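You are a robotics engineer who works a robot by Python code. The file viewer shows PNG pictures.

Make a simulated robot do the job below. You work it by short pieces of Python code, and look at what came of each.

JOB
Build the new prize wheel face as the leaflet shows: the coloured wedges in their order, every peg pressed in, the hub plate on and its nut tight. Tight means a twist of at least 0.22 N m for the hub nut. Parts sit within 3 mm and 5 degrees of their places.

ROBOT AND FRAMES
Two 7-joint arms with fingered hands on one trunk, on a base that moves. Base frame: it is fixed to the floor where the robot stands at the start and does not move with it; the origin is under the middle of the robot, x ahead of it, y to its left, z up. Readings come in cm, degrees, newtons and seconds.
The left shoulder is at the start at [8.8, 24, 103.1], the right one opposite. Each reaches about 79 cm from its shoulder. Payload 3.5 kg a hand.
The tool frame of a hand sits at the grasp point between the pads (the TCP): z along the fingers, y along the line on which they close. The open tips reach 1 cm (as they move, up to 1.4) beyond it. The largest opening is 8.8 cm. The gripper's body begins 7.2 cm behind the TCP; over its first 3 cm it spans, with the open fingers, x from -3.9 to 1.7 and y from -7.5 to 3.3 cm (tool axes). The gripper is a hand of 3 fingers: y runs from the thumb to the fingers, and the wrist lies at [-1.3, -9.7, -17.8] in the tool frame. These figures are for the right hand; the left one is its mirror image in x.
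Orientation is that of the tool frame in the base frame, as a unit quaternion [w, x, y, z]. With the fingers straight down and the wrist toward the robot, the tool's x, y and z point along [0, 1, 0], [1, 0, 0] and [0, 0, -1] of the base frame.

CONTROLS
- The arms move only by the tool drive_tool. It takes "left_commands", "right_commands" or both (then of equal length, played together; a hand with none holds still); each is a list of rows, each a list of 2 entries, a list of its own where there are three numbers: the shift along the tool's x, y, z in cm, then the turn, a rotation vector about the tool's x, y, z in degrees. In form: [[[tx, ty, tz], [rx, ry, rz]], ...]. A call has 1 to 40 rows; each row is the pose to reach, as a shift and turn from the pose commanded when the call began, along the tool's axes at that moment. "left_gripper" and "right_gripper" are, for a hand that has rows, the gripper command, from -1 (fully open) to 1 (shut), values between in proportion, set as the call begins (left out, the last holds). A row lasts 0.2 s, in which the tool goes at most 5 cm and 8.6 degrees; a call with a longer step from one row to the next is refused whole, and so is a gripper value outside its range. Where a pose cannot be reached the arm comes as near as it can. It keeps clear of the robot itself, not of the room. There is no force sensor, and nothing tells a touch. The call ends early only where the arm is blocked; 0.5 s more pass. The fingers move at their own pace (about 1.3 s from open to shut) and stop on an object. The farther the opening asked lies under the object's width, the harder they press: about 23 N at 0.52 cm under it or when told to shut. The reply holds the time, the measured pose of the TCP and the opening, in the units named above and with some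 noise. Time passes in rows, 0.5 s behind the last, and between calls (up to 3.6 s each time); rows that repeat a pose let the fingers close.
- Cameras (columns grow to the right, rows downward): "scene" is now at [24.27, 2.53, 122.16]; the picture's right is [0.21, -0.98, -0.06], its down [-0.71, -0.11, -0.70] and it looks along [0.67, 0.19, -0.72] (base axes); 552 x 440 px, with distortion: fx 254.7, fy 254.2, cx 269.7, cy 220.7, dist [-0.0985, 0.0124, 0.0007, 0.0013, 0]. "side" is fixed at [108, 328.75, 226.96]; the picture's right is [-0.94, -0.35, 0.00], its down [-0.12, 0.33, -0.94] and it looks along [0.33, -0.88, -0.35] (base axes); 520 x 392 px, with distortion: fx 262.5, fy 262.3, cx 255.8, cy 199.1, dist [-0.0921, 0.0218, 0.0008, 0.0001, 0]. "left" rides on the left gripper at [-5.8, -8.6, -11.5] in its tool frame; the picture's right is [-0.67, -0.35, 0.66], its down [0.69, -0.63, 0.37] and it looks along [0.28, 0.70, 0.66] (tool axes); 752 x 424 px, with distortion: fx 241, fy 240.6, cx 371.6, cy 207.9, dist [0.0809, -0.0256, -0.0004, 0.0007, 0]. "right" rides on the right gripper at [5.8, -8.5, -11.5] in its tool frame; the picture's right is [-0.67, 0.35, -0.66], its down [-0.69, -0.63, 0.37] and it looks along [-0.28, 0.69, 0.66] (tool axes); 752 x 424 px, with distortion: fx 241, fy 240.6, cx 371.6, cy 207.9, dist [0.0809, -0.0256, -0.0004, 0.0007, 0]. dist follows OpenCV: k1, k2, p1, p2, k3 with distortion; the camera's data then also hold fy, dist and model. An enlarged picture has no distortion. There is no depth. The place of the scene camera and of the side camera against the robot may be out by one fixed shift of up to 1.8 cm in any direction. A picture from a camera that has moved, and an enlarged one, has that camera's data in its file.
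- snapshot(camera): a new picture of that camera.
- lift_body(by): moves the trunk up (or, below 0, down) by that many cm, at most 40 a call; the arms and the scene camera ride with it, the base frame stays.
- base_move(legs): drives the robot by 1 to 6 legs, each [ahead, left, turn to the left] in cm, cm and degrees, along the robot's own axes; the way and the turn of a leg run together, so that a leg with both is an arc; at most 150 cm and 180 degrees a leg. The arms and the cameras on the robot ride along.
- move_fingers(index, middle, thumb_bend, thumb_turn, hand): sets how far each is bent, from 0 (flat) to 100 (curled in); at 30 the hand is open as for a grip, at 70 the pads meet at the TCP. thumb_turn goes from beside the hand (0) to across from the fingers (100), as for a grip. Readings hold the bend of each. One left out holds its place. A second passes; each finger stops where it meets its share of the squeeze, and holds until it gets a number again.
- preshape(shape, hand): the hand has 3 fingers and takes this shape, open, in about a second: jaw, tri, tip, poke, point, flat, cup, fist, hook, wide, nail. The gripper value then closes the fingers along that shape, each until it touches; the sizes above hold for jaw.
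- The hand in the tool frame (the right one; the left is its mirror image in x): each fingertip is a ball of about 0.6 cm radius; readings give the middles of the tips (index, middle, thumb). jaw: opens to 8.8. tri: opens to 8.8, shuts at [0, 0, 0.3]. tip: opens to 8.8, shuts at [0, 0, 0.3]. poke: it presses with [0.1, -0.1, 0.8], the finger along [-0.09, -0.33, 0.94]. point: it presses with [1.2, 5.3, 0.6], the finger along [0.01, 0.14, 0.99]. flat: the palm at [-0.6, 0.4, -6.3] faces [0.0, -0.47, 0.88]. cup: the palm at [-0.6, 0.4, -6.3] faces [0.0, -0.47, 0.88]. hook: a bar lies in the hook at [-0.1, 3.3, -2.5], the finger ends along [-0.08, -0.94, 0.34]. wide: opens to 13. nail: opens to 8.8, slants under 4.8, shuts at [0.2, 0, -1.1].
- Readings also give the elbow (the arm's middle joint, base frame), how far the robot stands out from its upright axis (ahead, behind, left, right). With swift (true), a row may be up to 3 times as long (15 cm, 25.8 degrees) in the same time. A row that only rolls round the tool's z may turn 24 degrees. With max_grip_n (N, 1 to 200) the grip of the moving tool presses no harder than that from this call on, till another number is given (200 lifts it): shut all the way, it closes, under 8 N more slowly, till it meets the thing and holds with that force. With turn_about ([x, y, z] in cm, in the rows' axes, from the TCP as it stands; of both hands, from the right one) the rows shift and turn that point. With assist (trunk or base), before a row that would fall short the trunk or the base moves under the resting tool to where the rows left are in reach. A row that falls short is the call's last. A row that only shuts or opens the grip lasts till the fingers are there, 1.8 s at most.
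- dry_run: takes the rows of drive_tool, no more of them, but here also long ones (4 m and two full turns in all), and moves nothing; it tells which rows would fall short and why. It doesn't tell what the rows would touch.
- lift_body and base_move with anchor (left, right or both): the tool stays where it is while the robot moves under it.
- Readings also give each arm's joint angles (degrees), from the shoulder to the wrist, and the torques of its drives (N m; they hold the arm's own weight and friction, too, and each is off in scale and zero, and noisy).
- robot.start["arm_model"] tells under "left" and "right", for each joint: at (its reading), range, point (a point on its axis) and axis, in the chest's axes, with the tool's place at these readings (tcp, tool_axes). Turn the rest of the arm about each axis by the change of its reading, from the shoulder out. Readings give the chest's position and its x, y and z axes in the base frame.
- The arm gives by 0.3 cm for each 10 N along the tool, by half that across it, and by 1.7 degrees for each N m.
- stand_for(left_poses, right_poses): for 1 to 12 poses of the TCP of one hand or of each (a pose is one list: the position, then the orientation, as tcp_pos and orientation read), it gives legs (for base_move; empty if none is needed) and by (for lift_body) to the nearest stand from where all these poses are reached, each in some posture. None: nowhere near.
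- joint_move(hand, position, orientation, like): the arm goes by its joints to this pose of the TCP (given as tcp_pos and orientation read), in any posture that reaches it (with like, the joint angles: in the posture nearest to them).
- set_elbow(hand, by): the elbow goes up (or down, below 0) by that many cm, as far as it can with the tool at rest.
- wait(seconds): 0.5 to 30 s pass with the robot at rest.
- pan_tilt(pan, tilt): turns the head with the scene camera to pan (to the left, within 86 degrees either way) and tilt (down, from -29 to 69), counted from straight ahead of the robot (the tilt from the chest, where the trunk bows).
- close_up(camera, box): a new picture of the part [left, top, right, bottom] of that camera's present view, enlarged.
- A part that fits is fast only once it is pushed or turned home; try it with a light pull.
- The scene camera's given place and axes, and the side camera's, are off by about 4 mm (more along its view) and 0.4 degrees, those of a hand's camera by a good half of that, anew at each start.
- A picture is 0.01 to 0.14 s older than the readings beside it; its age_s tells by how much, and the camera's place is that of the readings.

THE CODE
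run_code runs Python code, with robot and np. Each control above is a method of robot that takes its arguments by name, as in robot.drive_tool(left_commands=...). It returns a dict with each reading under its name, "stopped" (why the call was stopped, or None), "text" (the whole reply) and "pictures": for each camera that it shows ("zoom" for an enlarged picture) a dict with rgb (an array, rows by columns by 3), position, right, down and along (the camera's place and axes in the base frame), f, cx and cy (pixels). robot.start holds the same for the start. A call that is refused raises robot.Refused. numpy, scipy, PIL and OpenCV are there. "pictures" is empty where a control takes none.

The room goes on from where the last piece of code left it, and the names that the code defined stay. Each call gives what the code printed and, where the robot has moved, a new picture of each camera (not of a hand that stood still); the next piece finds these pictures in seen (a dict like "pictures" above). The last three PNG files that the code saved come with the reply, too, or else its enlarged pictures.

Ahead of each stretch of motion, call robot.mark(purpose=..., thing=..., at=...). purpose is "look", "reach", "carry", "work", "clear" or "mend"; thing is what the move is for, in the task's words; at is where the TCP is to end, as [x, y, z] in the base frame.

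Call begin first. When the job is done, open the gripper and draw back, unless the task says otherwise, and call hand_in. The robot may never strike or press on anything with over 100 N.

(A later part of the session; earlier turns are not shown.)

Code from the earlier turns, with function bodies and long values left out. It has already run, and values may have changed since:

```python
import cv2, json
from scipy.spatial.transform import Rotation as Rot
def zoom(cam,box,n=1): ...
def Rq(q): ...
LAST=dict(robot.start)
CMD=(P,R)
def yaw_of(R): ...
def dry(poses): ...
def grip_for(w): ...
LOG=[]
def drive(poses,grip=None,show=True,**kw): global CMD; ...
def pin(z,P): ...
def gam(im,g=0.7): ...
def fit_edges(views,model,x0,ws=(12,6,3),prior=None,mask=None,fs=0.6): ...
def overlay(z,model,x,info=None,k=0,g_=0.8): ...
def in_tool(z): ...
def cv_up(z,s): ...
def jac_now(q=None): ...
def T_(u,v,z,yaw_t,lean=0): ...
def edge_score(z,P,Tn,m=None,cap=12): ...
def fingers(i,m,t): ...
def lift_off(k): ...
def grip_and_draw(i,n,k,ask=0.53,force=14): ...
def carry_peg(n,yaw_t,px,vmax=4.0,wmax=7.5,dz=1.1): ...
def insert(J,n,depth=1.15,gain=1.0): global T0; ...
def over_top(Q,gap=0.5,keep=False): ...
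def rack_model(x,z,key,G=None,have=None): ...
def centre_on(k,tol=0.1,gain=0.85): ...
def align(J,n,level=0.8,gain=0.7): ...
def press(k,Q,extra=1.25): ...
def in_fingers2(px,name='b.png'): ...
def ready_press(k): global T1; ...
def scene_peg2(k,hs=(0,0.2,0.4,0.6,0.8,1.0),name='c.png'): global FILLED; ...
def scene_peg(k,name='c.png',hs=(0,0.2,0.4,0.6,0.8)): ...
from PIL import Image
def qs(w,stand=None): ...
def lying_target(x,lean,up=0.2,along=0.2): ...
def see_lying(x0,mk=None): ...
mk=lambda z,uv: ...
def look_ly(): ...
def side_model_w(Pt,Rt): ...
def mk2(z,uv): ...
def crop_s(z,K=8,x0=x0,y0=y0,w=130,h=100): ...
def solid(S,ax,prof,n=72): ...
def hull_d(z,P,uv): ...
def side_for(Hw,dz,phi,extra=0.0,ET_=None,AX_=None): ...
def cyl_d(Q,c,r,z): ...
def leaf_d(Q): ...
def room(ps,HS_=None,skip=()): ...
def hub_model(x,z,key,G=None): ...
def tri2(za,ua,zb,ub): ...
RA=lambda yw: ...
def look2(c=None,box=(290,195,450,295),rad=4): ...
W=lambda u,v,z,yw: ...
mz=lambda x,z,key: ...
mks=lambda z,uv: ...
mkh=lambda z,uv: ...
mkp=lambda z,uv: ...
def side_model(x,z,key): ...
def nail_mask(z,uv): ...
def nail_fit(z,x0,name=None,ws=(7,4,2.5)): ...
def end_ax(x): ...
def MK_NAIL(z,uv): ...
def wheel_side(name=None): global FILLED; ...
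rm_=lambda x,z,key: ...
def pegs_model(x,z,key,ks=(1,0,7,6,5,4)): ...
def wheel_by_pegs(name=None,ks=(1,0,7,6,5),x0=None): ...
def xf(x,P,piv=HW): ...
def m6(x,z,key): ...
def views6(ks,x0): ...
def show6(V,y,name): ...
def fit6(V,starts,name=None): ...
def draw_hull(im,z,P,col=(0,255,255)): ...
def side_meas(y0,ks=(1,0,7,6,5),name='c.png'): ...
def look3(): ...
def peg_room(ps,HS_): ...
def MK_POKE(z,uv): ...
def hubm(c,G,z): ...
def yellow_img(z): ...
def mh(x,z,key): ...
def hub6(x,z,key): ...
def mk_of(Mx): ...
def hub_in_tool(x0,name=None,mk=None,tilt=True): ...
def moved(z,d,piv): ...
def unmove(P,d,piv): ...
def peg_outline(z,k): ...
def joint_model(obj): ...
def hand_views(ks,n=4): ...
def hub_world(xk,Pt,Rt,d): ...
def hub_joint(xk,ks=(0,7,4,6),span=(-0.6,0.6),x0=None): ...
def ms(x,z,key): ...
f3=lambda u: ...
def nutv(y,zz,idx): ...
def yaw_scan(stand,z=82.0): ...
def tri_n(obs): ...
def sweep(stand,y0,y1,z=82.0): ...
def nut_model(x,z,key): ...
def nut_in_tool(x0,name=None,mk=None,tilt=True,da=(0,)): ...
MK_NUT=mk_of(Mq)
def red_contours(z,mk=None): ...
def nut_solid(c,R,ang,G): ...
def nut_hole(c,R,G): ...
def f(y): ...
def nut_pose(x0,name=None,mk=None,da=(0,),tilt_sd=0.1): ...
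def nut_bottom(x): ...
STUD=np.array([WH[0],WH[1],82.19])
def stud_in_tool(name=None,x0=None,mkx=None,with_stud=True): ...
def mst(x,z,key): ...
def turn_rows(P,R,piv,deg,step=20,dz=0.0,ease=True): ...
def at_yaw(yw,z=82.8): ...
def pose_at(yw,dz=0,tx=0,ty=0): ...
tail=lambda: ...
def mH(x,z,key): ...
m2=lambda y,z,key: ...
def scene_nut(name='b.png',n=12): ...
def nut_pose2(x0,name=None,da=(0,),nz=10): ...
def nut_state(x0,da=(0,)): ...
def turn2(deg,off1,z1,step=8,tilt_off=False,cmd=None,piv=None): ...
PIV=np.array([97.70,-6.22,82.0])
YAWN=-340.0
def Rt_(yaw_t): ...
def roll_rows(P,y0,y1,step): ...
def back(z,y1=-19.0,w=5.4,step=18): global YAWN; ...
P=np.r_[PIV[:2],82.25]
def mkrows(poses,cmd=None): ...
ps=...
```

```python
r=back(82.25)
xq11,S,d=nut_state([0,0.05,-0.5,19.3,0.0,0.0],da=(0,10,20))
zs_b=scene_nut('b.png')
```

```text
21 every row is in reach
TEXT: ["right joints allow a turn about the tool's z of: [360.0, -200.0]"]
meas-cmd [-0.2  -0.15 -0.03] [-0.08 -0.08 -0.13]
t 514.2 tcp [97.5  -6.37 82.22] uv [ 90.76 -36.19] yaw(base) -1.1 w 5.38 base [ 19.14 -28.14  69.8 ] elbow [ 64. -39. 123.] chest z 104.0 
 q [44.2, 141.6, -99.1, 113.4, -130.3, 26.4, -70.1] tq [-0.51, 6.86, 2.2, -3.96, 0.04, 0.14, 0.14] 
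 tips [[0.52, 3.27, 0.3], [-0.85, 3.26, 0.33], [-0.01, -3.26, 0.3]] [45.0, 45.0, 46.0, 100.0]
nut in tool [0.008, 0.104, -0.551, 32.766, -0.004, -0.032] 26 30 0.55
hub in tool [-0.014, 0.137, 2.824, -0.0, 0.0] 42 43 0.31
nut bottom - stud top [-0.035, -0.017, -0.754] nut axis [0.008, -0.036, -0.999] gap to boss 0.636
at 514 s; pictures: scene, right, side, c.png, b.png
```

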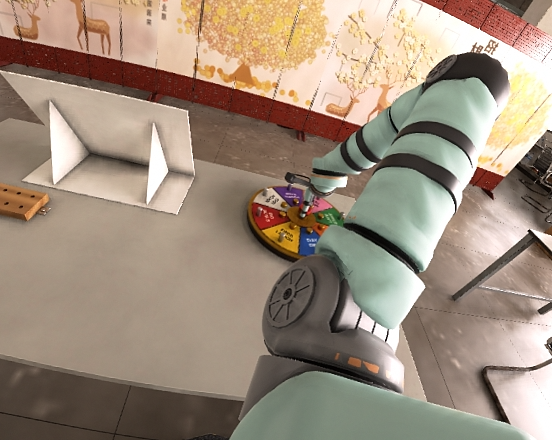

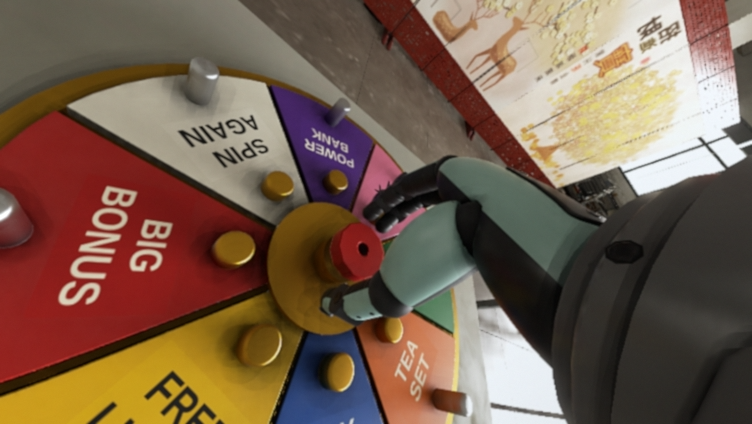

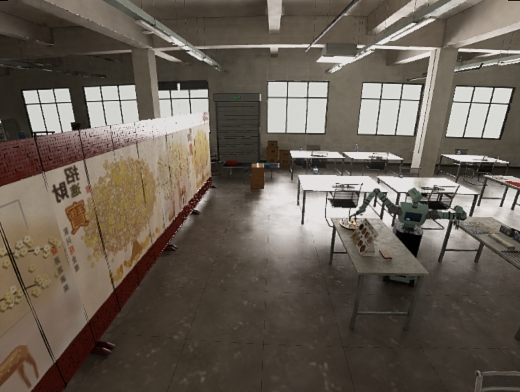

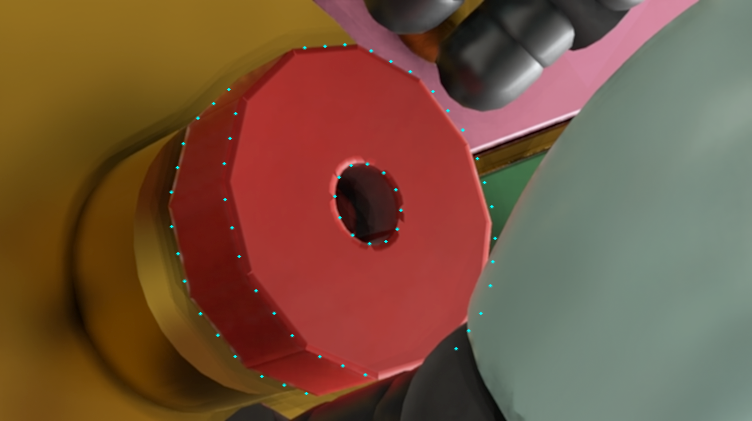

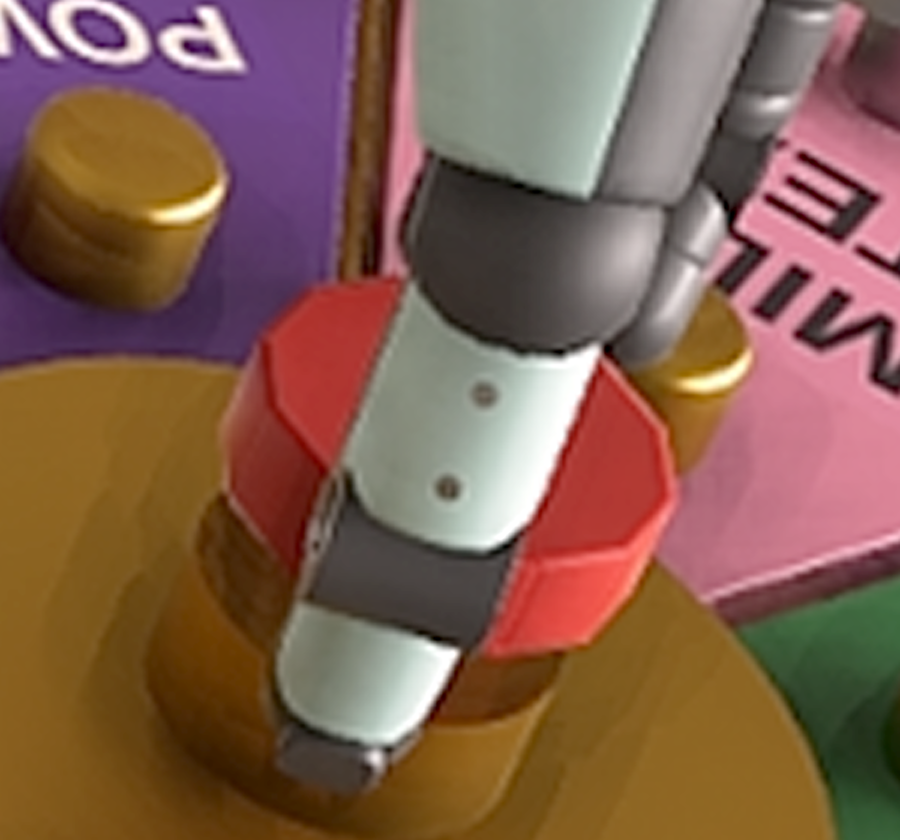

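```python
def nut_gap(name='c.png',g0=0.5):
    """nut held on the stud axis: only its height and corner angle are fitted"""
    S=stud_in_tool(None); up=S['up']; tl=Rot.align_vectors([-up],[[0,0,1.]])[0].as_rotvec()
    zt=in_tool(zoom('right',(302,210,432,290),10)); zt['R0']=np.diag([1.,-1,-1])
    def full(y): return np.r_[S['x'][:3]+up*(1.31+1.43+y[0])+[y[2],y[3],0],y[1],tl[0],tl[1]]
    def m(y,z,key): return nut_model(full(y),z,key)
    res=[]
    for a in range(0,30,5):
        for g in (g0-0.1,g0,g0+0.1):
            y,info=fit_edges([zt],m,np.array([g,a,0,0.]),ws=(8,4,3),mask=MK_NUT,prior=lambda y:y[2:]/0.004)
            res.append((info['inl']+0.1*edge_score(zt,*m(y,zt,None)[:2],MK_NUT),y,info))
    res.sort(key=lambda r:-r[0]); _,y,info=res[0]
    print('gap %.3f corner %.1f'%(y[0],y[1]%30),y[2:].round(3),info['inl'],info['n'],round(info['rms'],2),'nut top in tool',full(y)[:3].round(2),'others',[(round(r[1][0],2),round(r[1][1]%30)) for r in res[1:5]])
    if name: Image.fromarray(overlay(zt,m,y)).save(name)
    return y
g1=nut_gap('a.png',0.55)
def fwd(y1=-343.0,step=12,n=11,close=True):
    global YAWN
    P=CMD[0]; ps=roll_rows(P,YAWN,y1,step); t=dry(ps); print(len(ps),t); assert 'every row' in t
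    robot.mark(purpose='work',thing='hub nut',at=P.tolist())
    if close: drive([CMD],grip=grip_for(2.3),max_grip_n=n,show=False); print('w',LAST['right_grip_width'],LAST['right_fingertips'],LAST['time_s'])
    r=drive(ps); YAWN=y1; return r
r=fwd()
g2=nut_gap('c.png',0.45)
zs_c=scene_nut('b.png')
```

```text
hub in tool [-0.014, 0.137, 2.824, -0.0, 0.0] 42 43 0.3
gap 0.566 corner 3.6 [0. 0.] 23 26 0.53 nut top in tool [-0.02  0.15 -0.48] others [(np.float64(0.57), 3), (np.float64(0.57), 4), (np.float64(0.57), 3), (np.float64(0.57), 3)]
28 every row is in reach
TEXT: ["right joints allow a turn about the tool's z of: [360.0, -200.0]"]
w 3.11 [[0.44, 2.1, 0.32], [-0.95, 1.99, 0.31], [0.0, -2.1, 0.24]] 515.5
TEXT: ["right joints allow a turn about the tool's z of: [50.0, -360.0]"]
meas-cmd [-0.07  0.23  0.11] [ 0.3  -0.16 -0.03]
t 521.5 tcp [97.63 -5.99 82.36] uv [ 91.   -35.87] yaw(base) 35.0 w 2.81 base [ 19.14 -28.13  69.8 ] elbow [ 67. -33. 123.] chest z 103.97 
 q [16.6, 138.5, -95.9, 107.6, 86.7, 29.1, 50.1] tq [-1.23, 8.99, -2.91, -5.3, 0.34, -0.44, 0.05] 
 tips [[0.51, 1.88, 0.33], [-0.95, 1.99, 0.31], [-0.08, -2.15, 0.27]] [58.0, 57.0, 57.0, 100.0]
hub in tool [-0.122, 0.013, 2.801, 0.001, -0.0] 39 41 0.31
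gap 0.401 corner 10.5 [-0.06 -0.  ] 25 29 0.5 nut top in tool [-0.16  0.03 -0.34] others [(np.float64(0.4), 11), (np.float64(0.4), 11), (np.float64(0.4), 10), (np.float64(0.4), 11)]
at 521 s; pictures: scene, right, side, a.png, c.png, b.png
```

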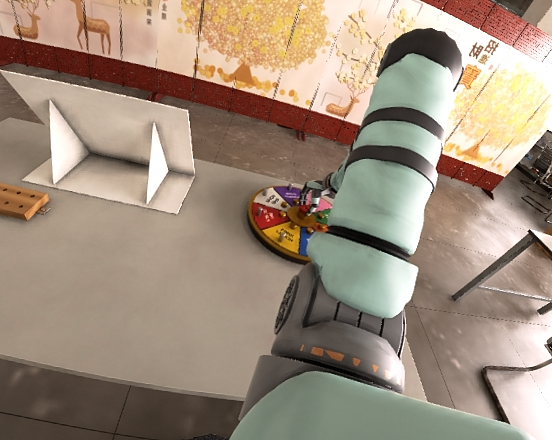

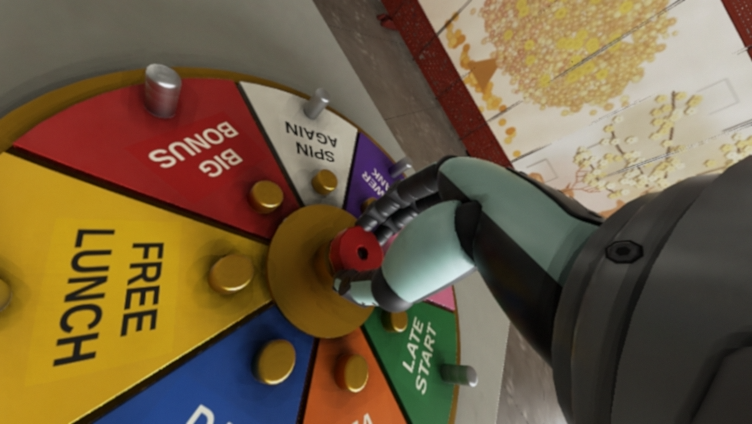

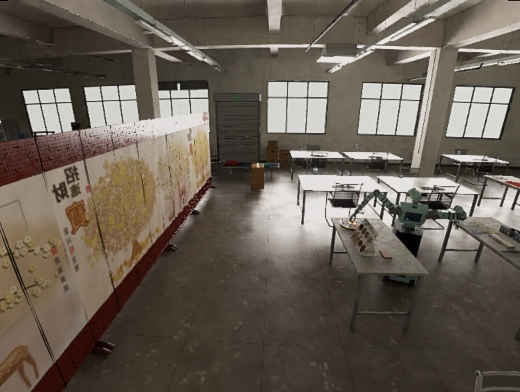

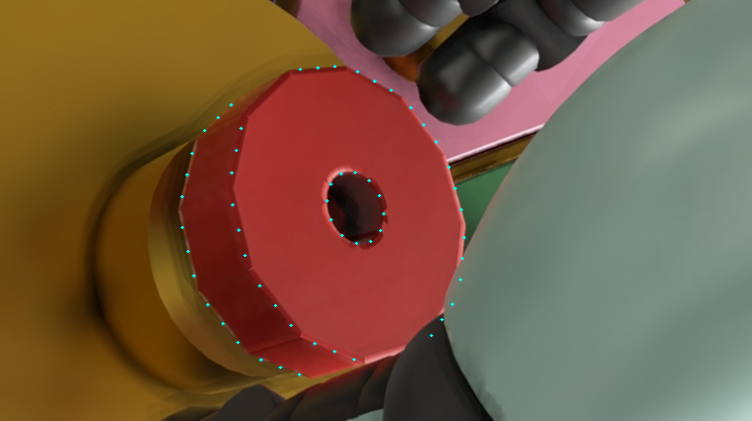

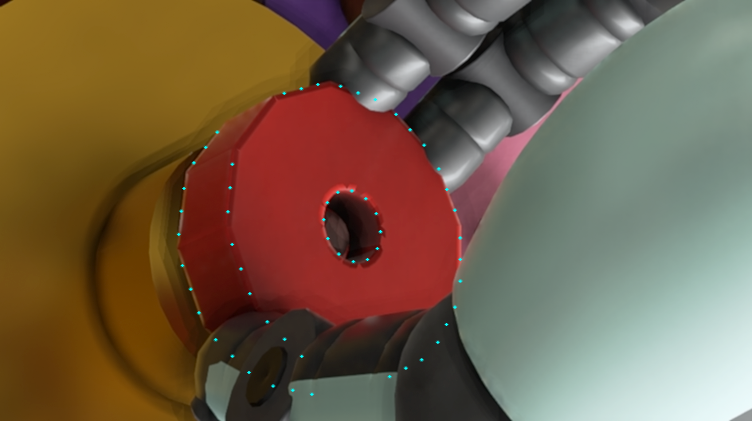

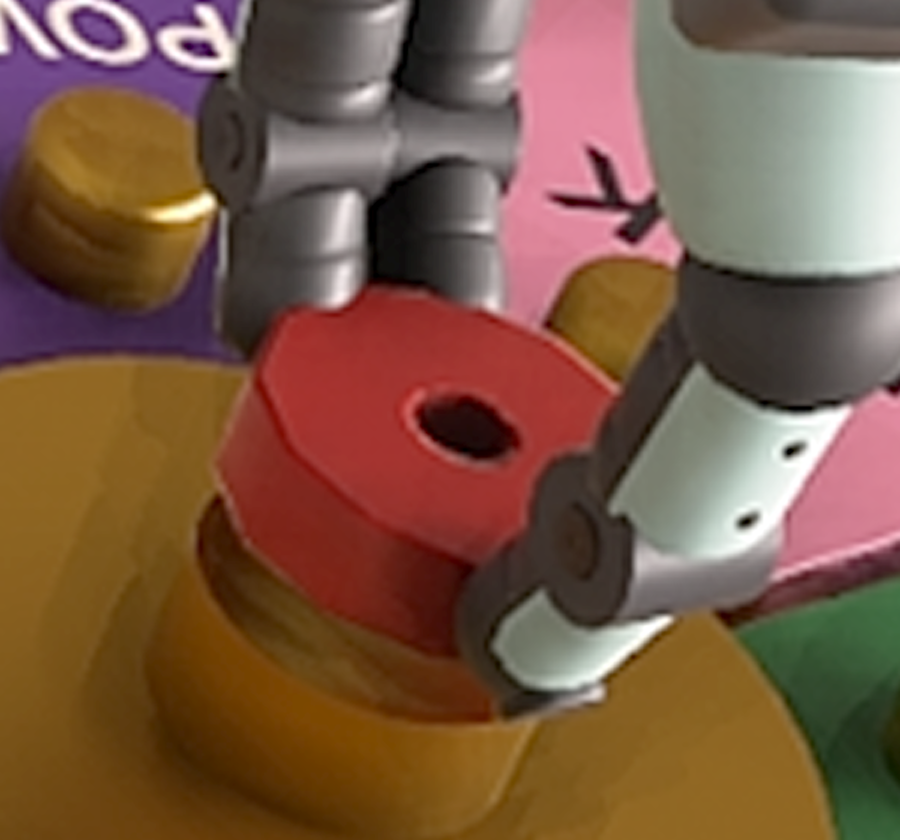

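```python
r=back(82.05,w=5.2)
g3=nut_gap('a.png',0.45)
r=fwd()
g4=nut_gap('c.png',0.33)
zs_d=scene_nut('b.png')
```

```text
21 every row is in reach
TEXT: ["right joints allow a turn about the tool's z of: [360.0, -200.0]"]
meas-cmd [ 0.05 -0.08  0.1 ] [-0.08  0.24 -0.13]
t 527.7 tcp [97.75 -6.3  82.15] uv [ 91.02 -36.2 ] yaw(base) -1.1 w 5.08 base [ 19.14 -28.14  69.8 ] elbow [ 64. -38. 123.] chest z 104.01 
 q [43.5, 141.2, -98.8, 112.7, -129.0, 25.6, -70.5] tq [-1.31, 6.42, 2.47, -3.9, -0.03, 0.08, 0.12] 
 tips [[0.5, 3.23, 0.3], [-0.87, 3.23, 0.53], [0.01, -3.2, 0.18]] [46.0, 46.0, 48.0, 99.0]
hub in tool [0.032, -0.028, 2.741, -0.0, 0.001] 44 45 0.29
gap 0.460 corner 15.8 [ 0.01 -0.  ] 25 27 0.32 nut top in tool [ 0.04 -0.03 -0.46] others [(np.float64(0.46), 16), (np.float64(0.46), 16), (np.float64(0.46), 16), (np.float64(0.46), 16)]
28 every row is in reach
TEXT: ["right joints allow a turn about the tool's z of: [360.0, -200.0]"]
w 3.13 [[0.49, 2.03, 0.26], [-0.88, 2.01, 0.17], [-0.01, -2.1, 0.15]] 528.9
TEXT: ["right joints allow a turn about the tool's z of: [50.0, -360.0]"]
meas-cmd [-0.18  0.05  0.03] [ 0.11  0.2  -0.18]
t 535.0 tcp [97.52 -6.17 82.08] uv [ 90.84 -36.  ] yaw(base) 34.8 w 2.92 base [ 19.14 -28.13  69.8 ] elbow [ 67. -32. 123.] chest z 104.02 
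 q [14.2, 138.2, -94.6, 107.4, 86.9, 30.0, 50.7] tq [-0.91, 9.24, -3.3, -6.48, 0.49, -0.32, 0.09] 
 tips [[0.48, 1.86, 0.34], [-1.03, 1.95, 0.38], [-0.11, -2.05, 0.21]] [58.0, 58.0, 58.0, 100.0]
hub in tool [-0.091, 0.039, 2.648, -0.001, 0.0] 39 41 0.25
gap 0.284 corner 12.7 [-0.07 -0.  ] 22 29 0.48 nut top in tool [-0.15  0.04 -0.38] others [(np.float64(0.28), 25), (np.float64(0.28), 25), (np.float64(0.28), 25), (np.float64(0.29), 6)]
at 535 s; pictures: scene, side, a.png, c.png, b.png
```

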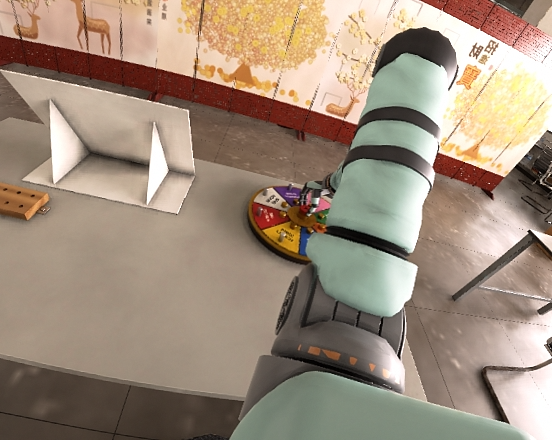

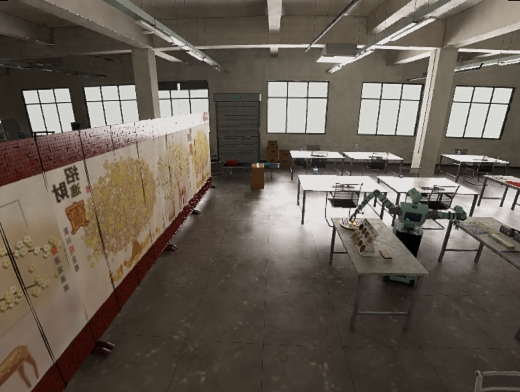

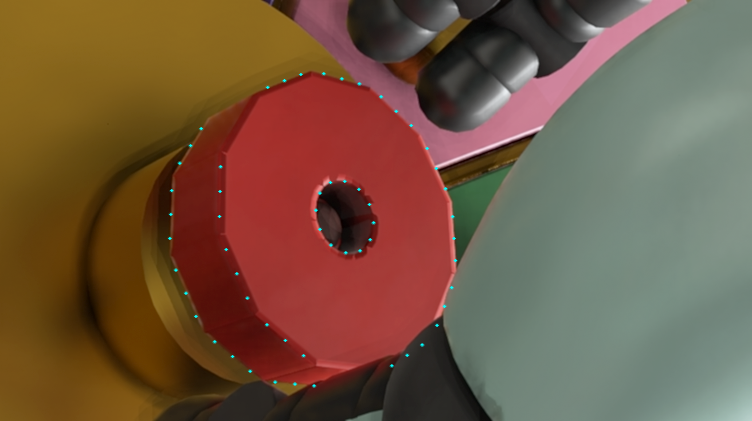

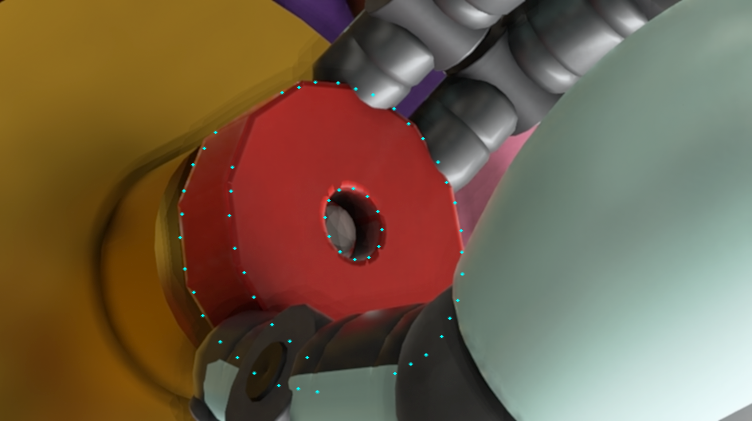

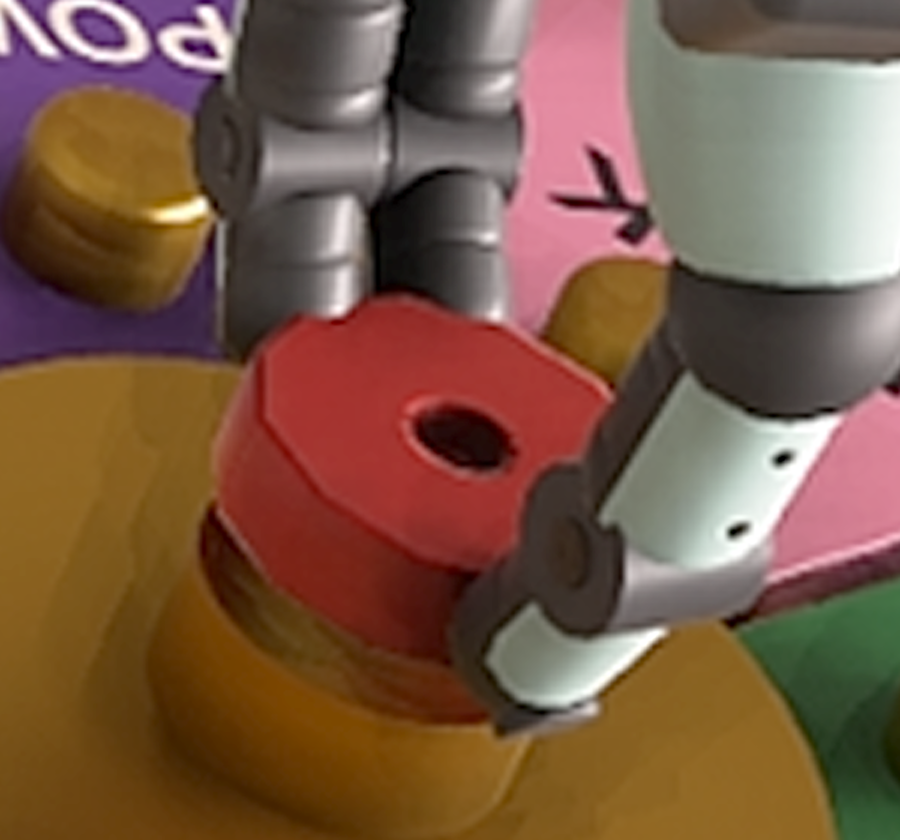

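```python
r=back(81.9,w=5.2)
g5=nut_gap('a.png',0.35)
r=fwd()
g6=nut_gap('c.png',0.22)
zs_e=scene_nut('b.png')
```

```text
21 every row is in reach
TEXT: ["right joints allow a turn about the tool's z of: [360.0, -200.0]"]
meas-cmd [ 0.    0.01 -0.04] [-0.4   0.08  0.19]
t 540.7 tcp [97.7  -6.21 81.86] uv [ 91.  -36.1] yaw(base) -0.8 w 5.15 base [ 19.14 -28.14  69.8 ] elbow [ 64. -38. 123.] chest z 104.05 
 q [43.3, 141.1, -98.8, 113.0, -130.0, 25.7, -69.8] tq [-1.23, 6.73, 2.53, -3.82, -0.01, 0.12, 0.14] 
 tips [[0.48, 3.21, 0.31], [-1.02, 3.22, 0.3], [0.01, -3.3, 0.36]] [46.0, 47.0, 47.0, 100.0]
hub in tool [0.044, 0.071, 2.518, -0.001, 0.0] 42 43 0.27
gap 0.349 corner 12.8 [0. 0.] 23 26 0.46 nut top in tool [ 0.02  0.07 -0.57] others [(np.float64(0.35), 1), (np.float64(0.35), 30), (np.float64(0.35), 30), (np.float64(0.35), 0)]
28 every row is in reach
TEXT: ["right joints allow a turn about the tool's z of: [360.0, -200.0]"]
w 3.13 [[0.54, 1.93, 0.34], [-0.84, 2.04, 0.21], [0.0, -2.12, 0.22]] 541.8
TEXT: ["right joints allow a turn about the tool's z of: [50.0, -360.0]"]
meas-cmd [ 0.01  0.   -0.18] [ 0.15  0.05 -0.03]
t 547.9 tcp [97.71 -6.22 81.72] uv [ 91.01 -36.11] yaw(base) 35.0 w 2.8 base [ 19.14 -28.13  69.8 ] elbow [ 67. -33. 123.] chest z 104.08 
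 q [14.2, 137.6, -94.5, 107.2, 88.0, 30.0, 49.3] tq [-0.96, 8.46, -3.03, -6.12, 0.34, -0.32, 0.1] 
 tips [[0.56, 1.8, 0.33], [-0.99, 1.95, 0.25], [-0.1, -2.16, 0.26]] [59.0, 59.0, 58.0, 100.0]
hub in tool [-0.047, -0.06, 2.491, 0.0, 0.0] 42 42 0.18
gap 0.178 corner 11.5 [-0.06 -0.  ] 29 32 0.56 nut top in tool [-0.1  -0.05 -0.43] others [(np.float64(0.18), 11), (np.float64(0.18), 11), (np.float64(0.17), 11), (np.float64(0.17), 11)]
at 548 s; pictures: scene, side, a.png, c.png, b.png
```

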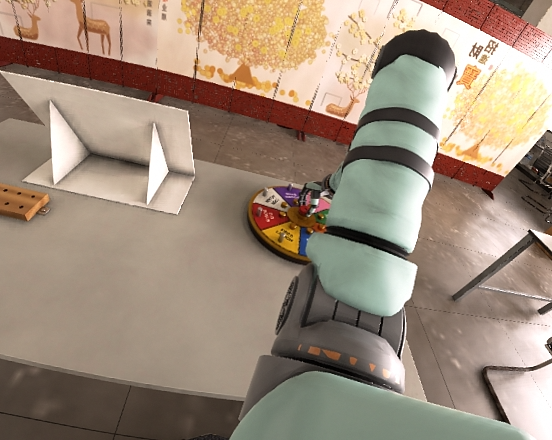

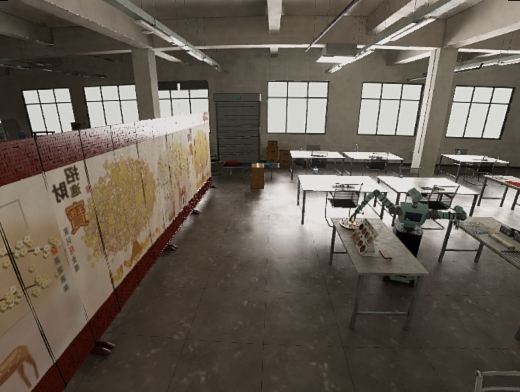

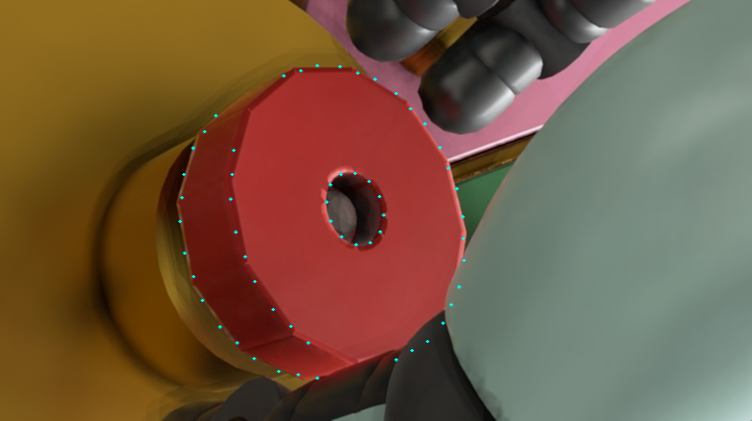

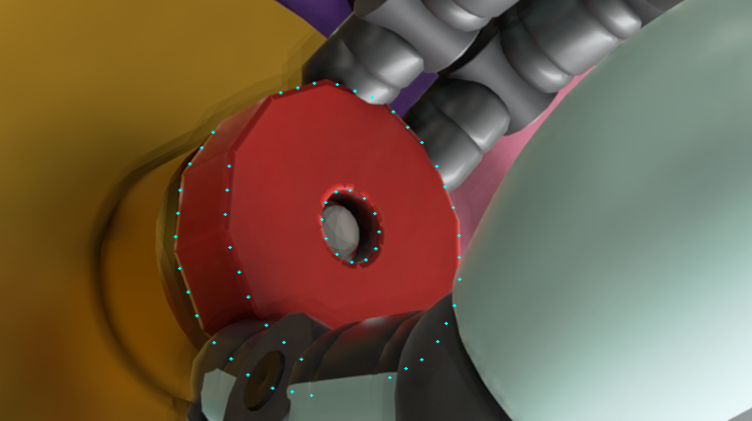

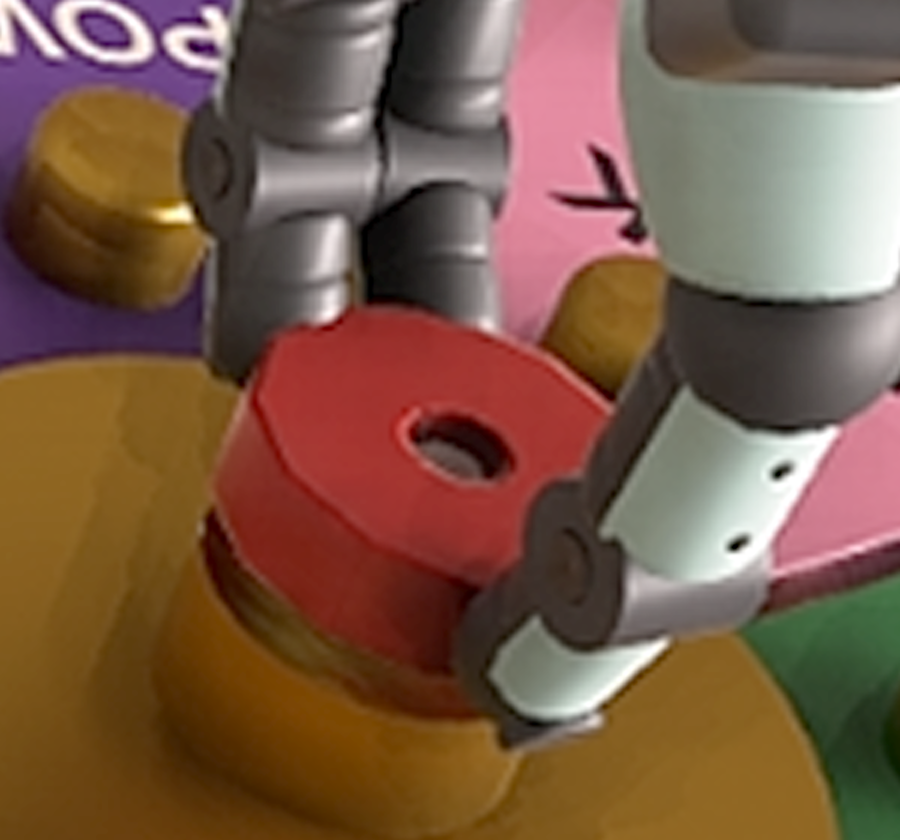

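```python
Jm=jac_now(); R=CMD[1]
np.set_printoptions(precision=3,suppress=True)
print('J in tool axes (rows joints; m per rad, axis)'); print(np.c_[Jm[:,:3]@R,Jm[:,3:]@R])
s=robot.snapshot(camera='right'); print(list(s.keys())); print(s['text'][:600])
for L in LOG[-14:]:
    r_=L['r']; print(r_['time_s'],round(yaw_of(L['cmd'][1])),r_['right_grip_width'],r_['right_joint torques'],r_['right_joint angles'][4:])
Image.fromarray(np.zeros((8,8,3),np.uint8)).save('a.png')
```

```text
J in tool axes (rows joints; m per rad, axis)
[[ 0.304  0.181 -0.03  -0.51   0.812 -0.282]
 [-0.096  0.186 -0.467 -0.839 -0.542 -0.044]
 [ 0.426  0.234 -0.011 -0.345  0.592 -0.729]
 [ 0.22  -0.34   0.237  0.803  0.588  0.097]
 [-0.021  0.076 -0.04  -0.362  0.352  0.863]
 [ 0.146  0.101 -0.066 -0.566  0.824  0.006]
 [ 0.03   0.01  -0.008  0.003  0.603  0.797]]
['stopped', 'text', 'taken', 'pictures']
taken
497.9 -2 2.66 [-0.83, 6.33, 2.54, -3.46, -0.01, 0.07, 0.13] [-133.1, 30.7, -69.7]
498.6 -2 2.66 [-1.47, 6.62, 3.14, -3.27, 0.03, 0.03, 0.1] [-134.2, 30.8, -68.8]
499.3 -2 2.67 [-1.68, 5.61, 1.51, -1.39, 0.28, 0.02, 0.03] [-134.7, 30.9, -68.4]
502.7 -122 2.69 [2.39, 8.01, 2.79, -3.27, 0.62, 0.18, 0.09] [-87.1, 115.2, -60.5]
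508.2 38 2.58 [-2.95, 7.3, -3.59, -3.81, 0.13, -0.95, 0.03] [87.6, 31.8, 44.8]
514.2 -1 5.38 [-0.51, 6.86, 2.2, -3.96, 0.04, 0.14, 0.14] [-130.3, 26.4, -70.1]
515.5 -1 3.11 [-1.6, 6.72, 1.9, -3.48, 0.1, 0.11, 0.07] [-130.3, 26.5, -70.0]
521.5 35 2.81 [-1.23, 8.99, -2.91, -5.3, 0.34, -0.44, 0.05] [86.7, 29.1, 50.1]
527.7 -1 5.08 [-1.31, 6.42, 2.47, -3.9, -0.03, 0.08, 0.12] [-129.0, 25.6, -70.5]
528.9 -1 3.13 [-2.06, 6.67, 1.83, -5.03, -0.03, 0.34, 0.07] [-129.2, 25.8, -70.3]
535.0 35 2.92 [-0.91, 9.24, -3.3, -6.48, 0.49, -0.32, 0.09] [86.9, 30.0, 50.7]
540.7 -1 5.15 [-1.23, 6.73, 2.53, -3.82, -0.01, 0.12, 0.14] [-130.0, 25.7, -69.8]
541.8 -1 3.13 [-1.29, 7.37, 2.07, -4.97, -0.02, 0.15, 0.12] [-130.2, 25.9, -69.5]
547.9 35 2.8 [-0.96, 8.46, -3.03, -6.12, 0.34, -0.32, 0.1] [88.0, 30.0, 49.3]
at 548 s; pictures: a.png
```

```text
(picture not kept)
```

```python
r=back(81.82,w=5.2)
g7=nut_gap('a.png',0.24)
r=fwd(-220.0)
tq=LAST['right_joint torques']
if tq[6]<0.22:
    r=fwd(-343.0,close=False)
g8=nut_gap('c.png',0.1)
zs_f=scene_nut('b.png')
```

```text
21 every row is in reach
TEXT: ["right joints allow a turn about the tool's z of: [360.0, -130.0]"]
meas-cmd [-0.13  0.02 -0.02] [-0.159  0.326  0.028]
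t 553.5 tcp [97.57 -6.2  81.8 ] uv [ 90.879 -36.047] yaw(base) -1.0 w 5.09 base [ 19.14  -28.142  69.8  ] elbow [ 65. -38. 123.] chest z 104.02 
 q [41.8, 140.7, -98.1, 113.0, -130.4, 25.0, -68.1] tq [-0.41, 7.04, 2.02, -3.82, -0.03, 0.05, 0.14] 
 tips [[0.47, 3.28, 0.3], [-0.9, 3.09, 0.29], [-0.04, -3.32, 0.3]] [46.0, 47.0, 48.0, 100.0]
hub in tool [0.039, 0.146, 2.422, -0.0, 0.001] 40 41 0.21
gap 0.235 corner 15.8 [-0. -0.] 24 24 0.24 nut top in tool [ 0.02  0.13 -0.55] others [(np.float64(0.24), 16), (np.float64(0.24), 16), (np.float64(0.24), 16), (np.float64(0.24), 16)]
18 every row is in reach
TEXT: ["right joints allow a turn about the tool's z of: [360.0, -130.0]"]
w 3.05 [[0.53, 2.1, 0.28], [-0.82, 2.02, 0.25], [-0.06, -2.12, 0.28]] 554.5
TEXT: ["right joints allow a turn about the tool's z of: [170.0, -330.0]"]
meas-cmd [ 0.19 -0.16  0.04] [ 0.    0.   -0.27]
t 558.6 tcp [97.89 -6.38 81.86] uv [ 91.127 -36.317] yaw(base) 157.7 w 2.77 base [ 19.131 -28.139  69.8  ] elbow [ 73. -35. 110.] chest z 103.98 
 q [17.5, 110.1, -90.7, 46.4, -25.7, 119.8, -18.5] tq [1.59, 11.43, 1.56, -6.47, 1.19, 0.79, 0.06] 
 tips [[0.57, 1.99, 0.26], [-0.99, 2.01, 0.34], [-0.02, -1.95, 0.24]] [57.0, 57.0, 58.0, 100.0]
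12 every row is in reach
TEXT: ["right joints allow a turn about the tool's z of: [50.0, -360.0]"]
meas-cmd [ 0.43 -0.39 -0.05] [-0.049  0.155  0.076]
t 561.4 tcp [98.13 -6.61 81.77] uv [ 91.285 -36.61 ] yaw(base) 35.1 w 2.49 base [ 19.137 -28.152  69.8  ] elbow [ 67. -33. 123.] chest z 104.12 
 q [15.0, 137.4, -95.4, 106.7, 87.0, 30.0, 49.6] tq [4.44, 7.42, 5.6, 0.41, 0.12, 2.68, 0.56] 
 tips [[0.5, 1.97, 0.36], [-0.86, 1.74, 0.22], [-0.84, -1.69, 0.08]] [57.0, 61.0, 58.0, 100.0]
hub in tool [0.618, -0.041, 2.359, 0.001, -0.001] 43 43 0.24
gap 0.171 corner 29.3 [-0.04  -0.044] 31 36 0.36 nut top in tool [ 0.57 -0.08 -0.55] others [(np.float64(0.17), 29), (np.float64(0.17), 29), (np.float64(0.17), 29), (np.float64(0.17), 29)]
at 561 s; pictures: scene, right, side, a.png, c.png, b.png
```

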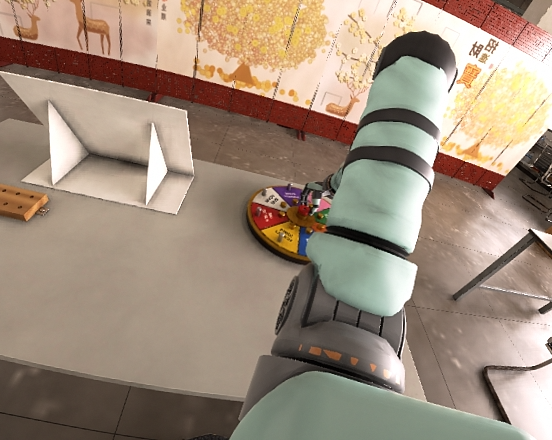

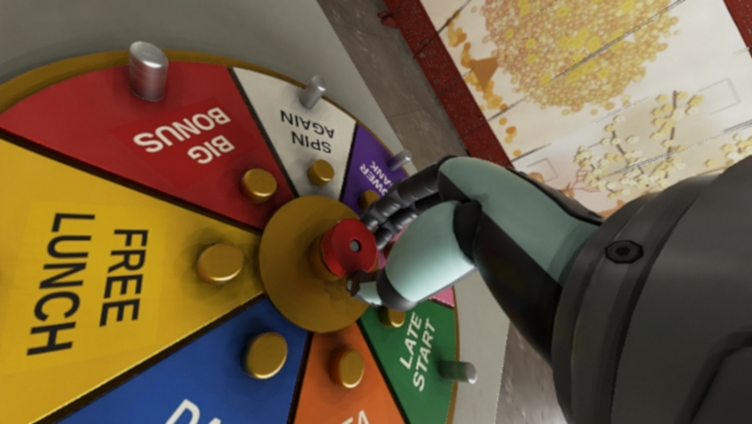

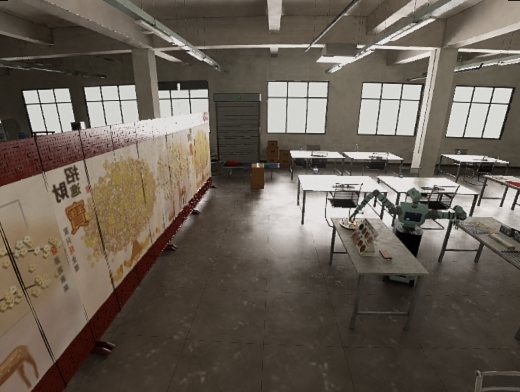

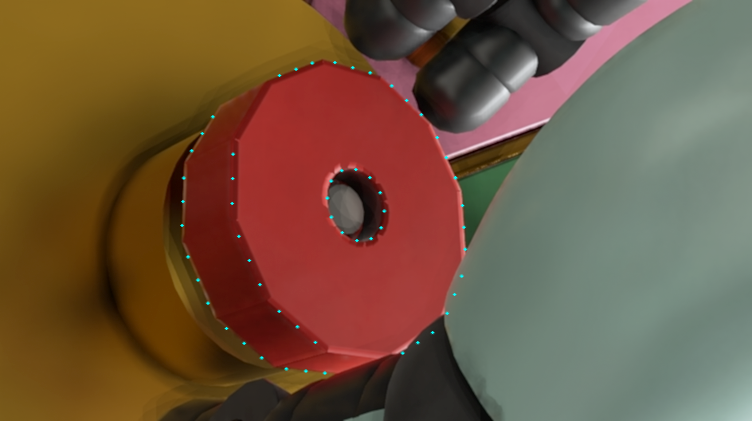

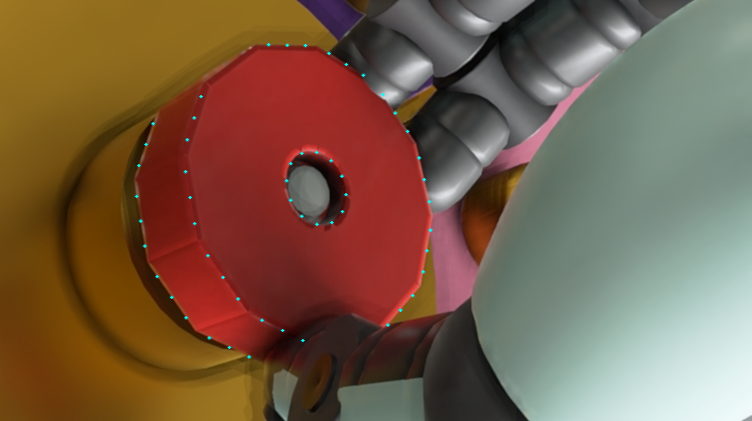

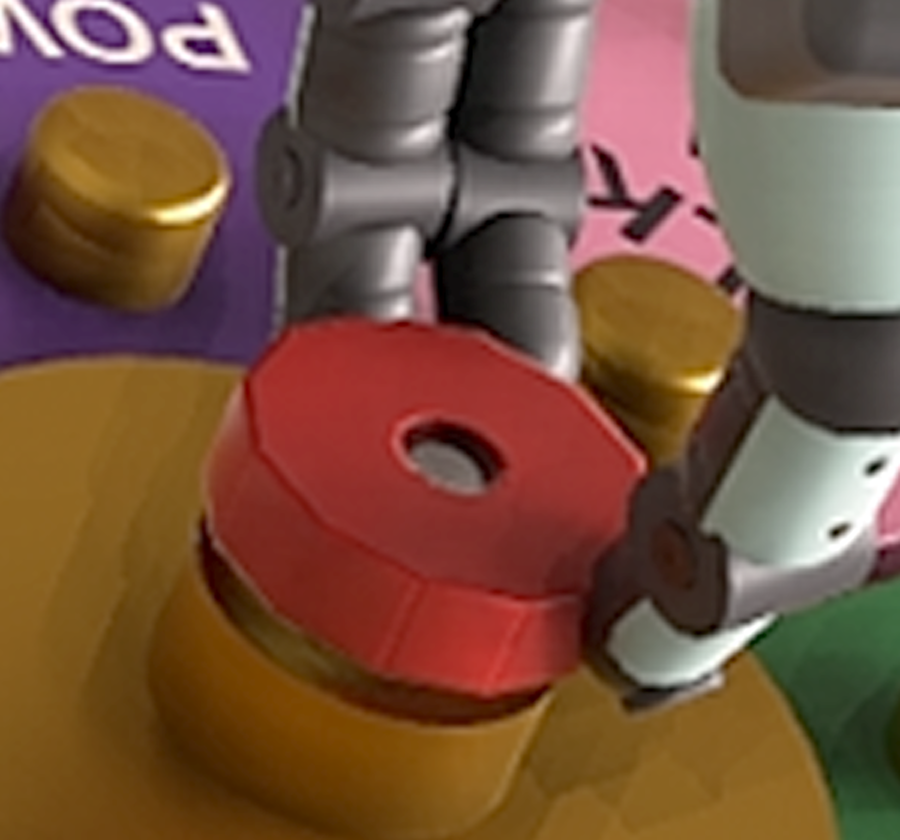

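```python
def wrench(t0,t1=None,c=(0,0,0),q=None,R=None):
    """what the arm puts on the nut (tool axes): F in N, M in N m about the nut's middle c (cm, tool)"""
    t1=LAST['right_joint torques'] if t1 is None else t1; Jm=jac_now(q); R=Rq(LAST['right_orientation']) if R is None else R
    Jv=Jm[:,:3]@R; Jw=Jm[:,3:]@R; Jv=Jv+np.cross(Jw,np.array(c)/100); A=np.c_[Jv,Jw]
    dt=np.array(t1)-np.array(t0); sg=np.array([.7,.7,.7,.6,.07,.07,.035])+0.04*np.abs(dt)
    Pm=np.diag([1/30,1/30,1/30,1/0.08,1/0.08,1/3.]); H=(A/sg[:,None]).T@(A/sg[:,None])+Pm@Pm; C=np.linalg.inv(H); w=C@(A/sg[:,None]).T@(dt/sg)
    print('F',w[:3].round(1),'M',w[3:].round(3),'twist sd %.2f'%np.sqrt(C[5,5]),'res',(dt-A@w).round(2)); return w
tb=np.mean([[-0.91,9.24,-3.3,-6.48,0.49,-0.32,0.09],[-0.96,8.46,-3.03,-6.12,0.34,-0.32,0.1]],0)
wrench(tb,c=(0.6,-0.05,0))
# nut height in the head camera, strokes side by side
ims=[]
for z in (zs_c,zs_d,zs_e,zs_f):
    z4=cv_up(z,4); c_=pin(z4,STUD+[0,0.2,0.3])[0].astype(int)
    ims.append(gam(z4['rgb'],0.7)[c_[1]-110:c_[1]+260,c_[0]-230:c_[0]+170])
Image.fromarray(cv2.resize(np.vstack([np.hstack(ims[:2]),np.hstack(ims[2:])]),None,fx=1.4,fy=1.4,interpolation=cv2.INTER_CUBIC)).save('a.png')
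```

```text
F [19.4  0.8 -0. ] M [-0.026 -0.014 -0.092] twist sd 0.08 res [-0.69  0.34  0.29  2.71  0.1   0.06 -0.05]
at 561 s; pictures: a.png
```

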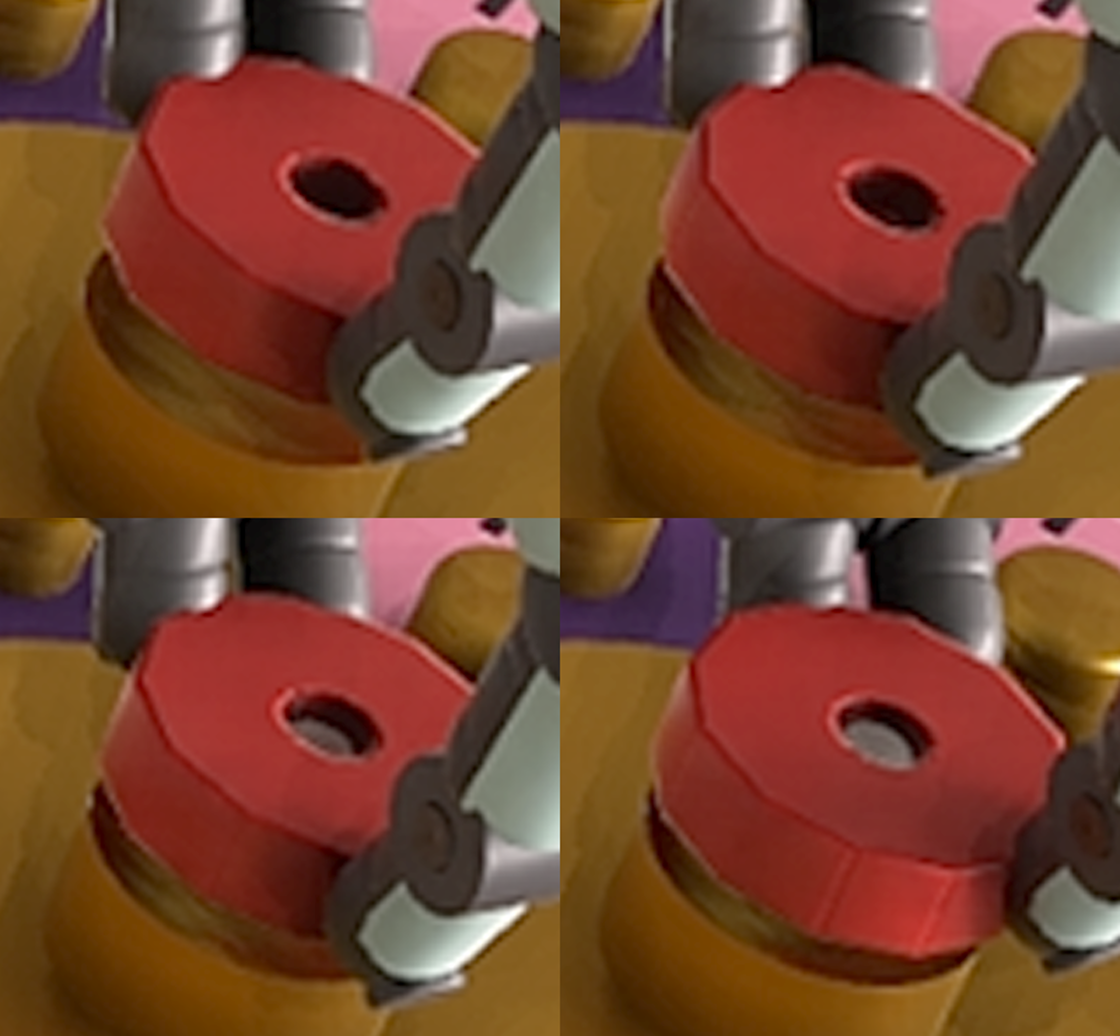

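```python
robot.mark(purpose='mend',thing='hub nut',at=CMD[0].tolist())
r=drive([CMD],grip=grip_for(5.2))
g9=nut_gap('c.png',0.13)
zs_g=scene_nut('b.png')
```

```text
TEXT: ["right joints allow a turn about the tool's z of: [50.0, -360.0]"]
meas-cmd [ 0.02 -0.03  0.11] [ 0.155  0.049 -0.026]
t 562.8 tcp [97.72 -6.25 81.93] uv [ 91.006 -36.141] yaw(base) 35.0 w 5.28 base [ 19.134 -28.129  69.8  ] elbow [ 67. -33. 123.] chest z 104.13 
 q [15.0, 137.8, -95.1, 107.3, 87.6, 29.6, 49.5] tq [-0.34, 7.89, -0.91, -4.31, 0.19, 0.22, 0.11] 
 tips [[0.57, 3.2, 0.24], [-0.78, 3.24, 0.51], [0.06, -3.33, 0.36]] [46.0, 46.0, 46.0, 100.0]
hub in tool [0.062, 0.076, 2.494, 0.0, 0.0] 41 41 0.18
gap 0.112 corner 11.5 [-0.063 -0.   ] 25 31 0.54 nut top in tool [-0.    0.08 -0.36] others [(np.float64(0.1), 30), (np.float64(0.1), 30), (np.float64(0.1), 30), (np.float64(0.1), 30)]
at 563 s; pictures: scene, right, side, c.png, b.png
```

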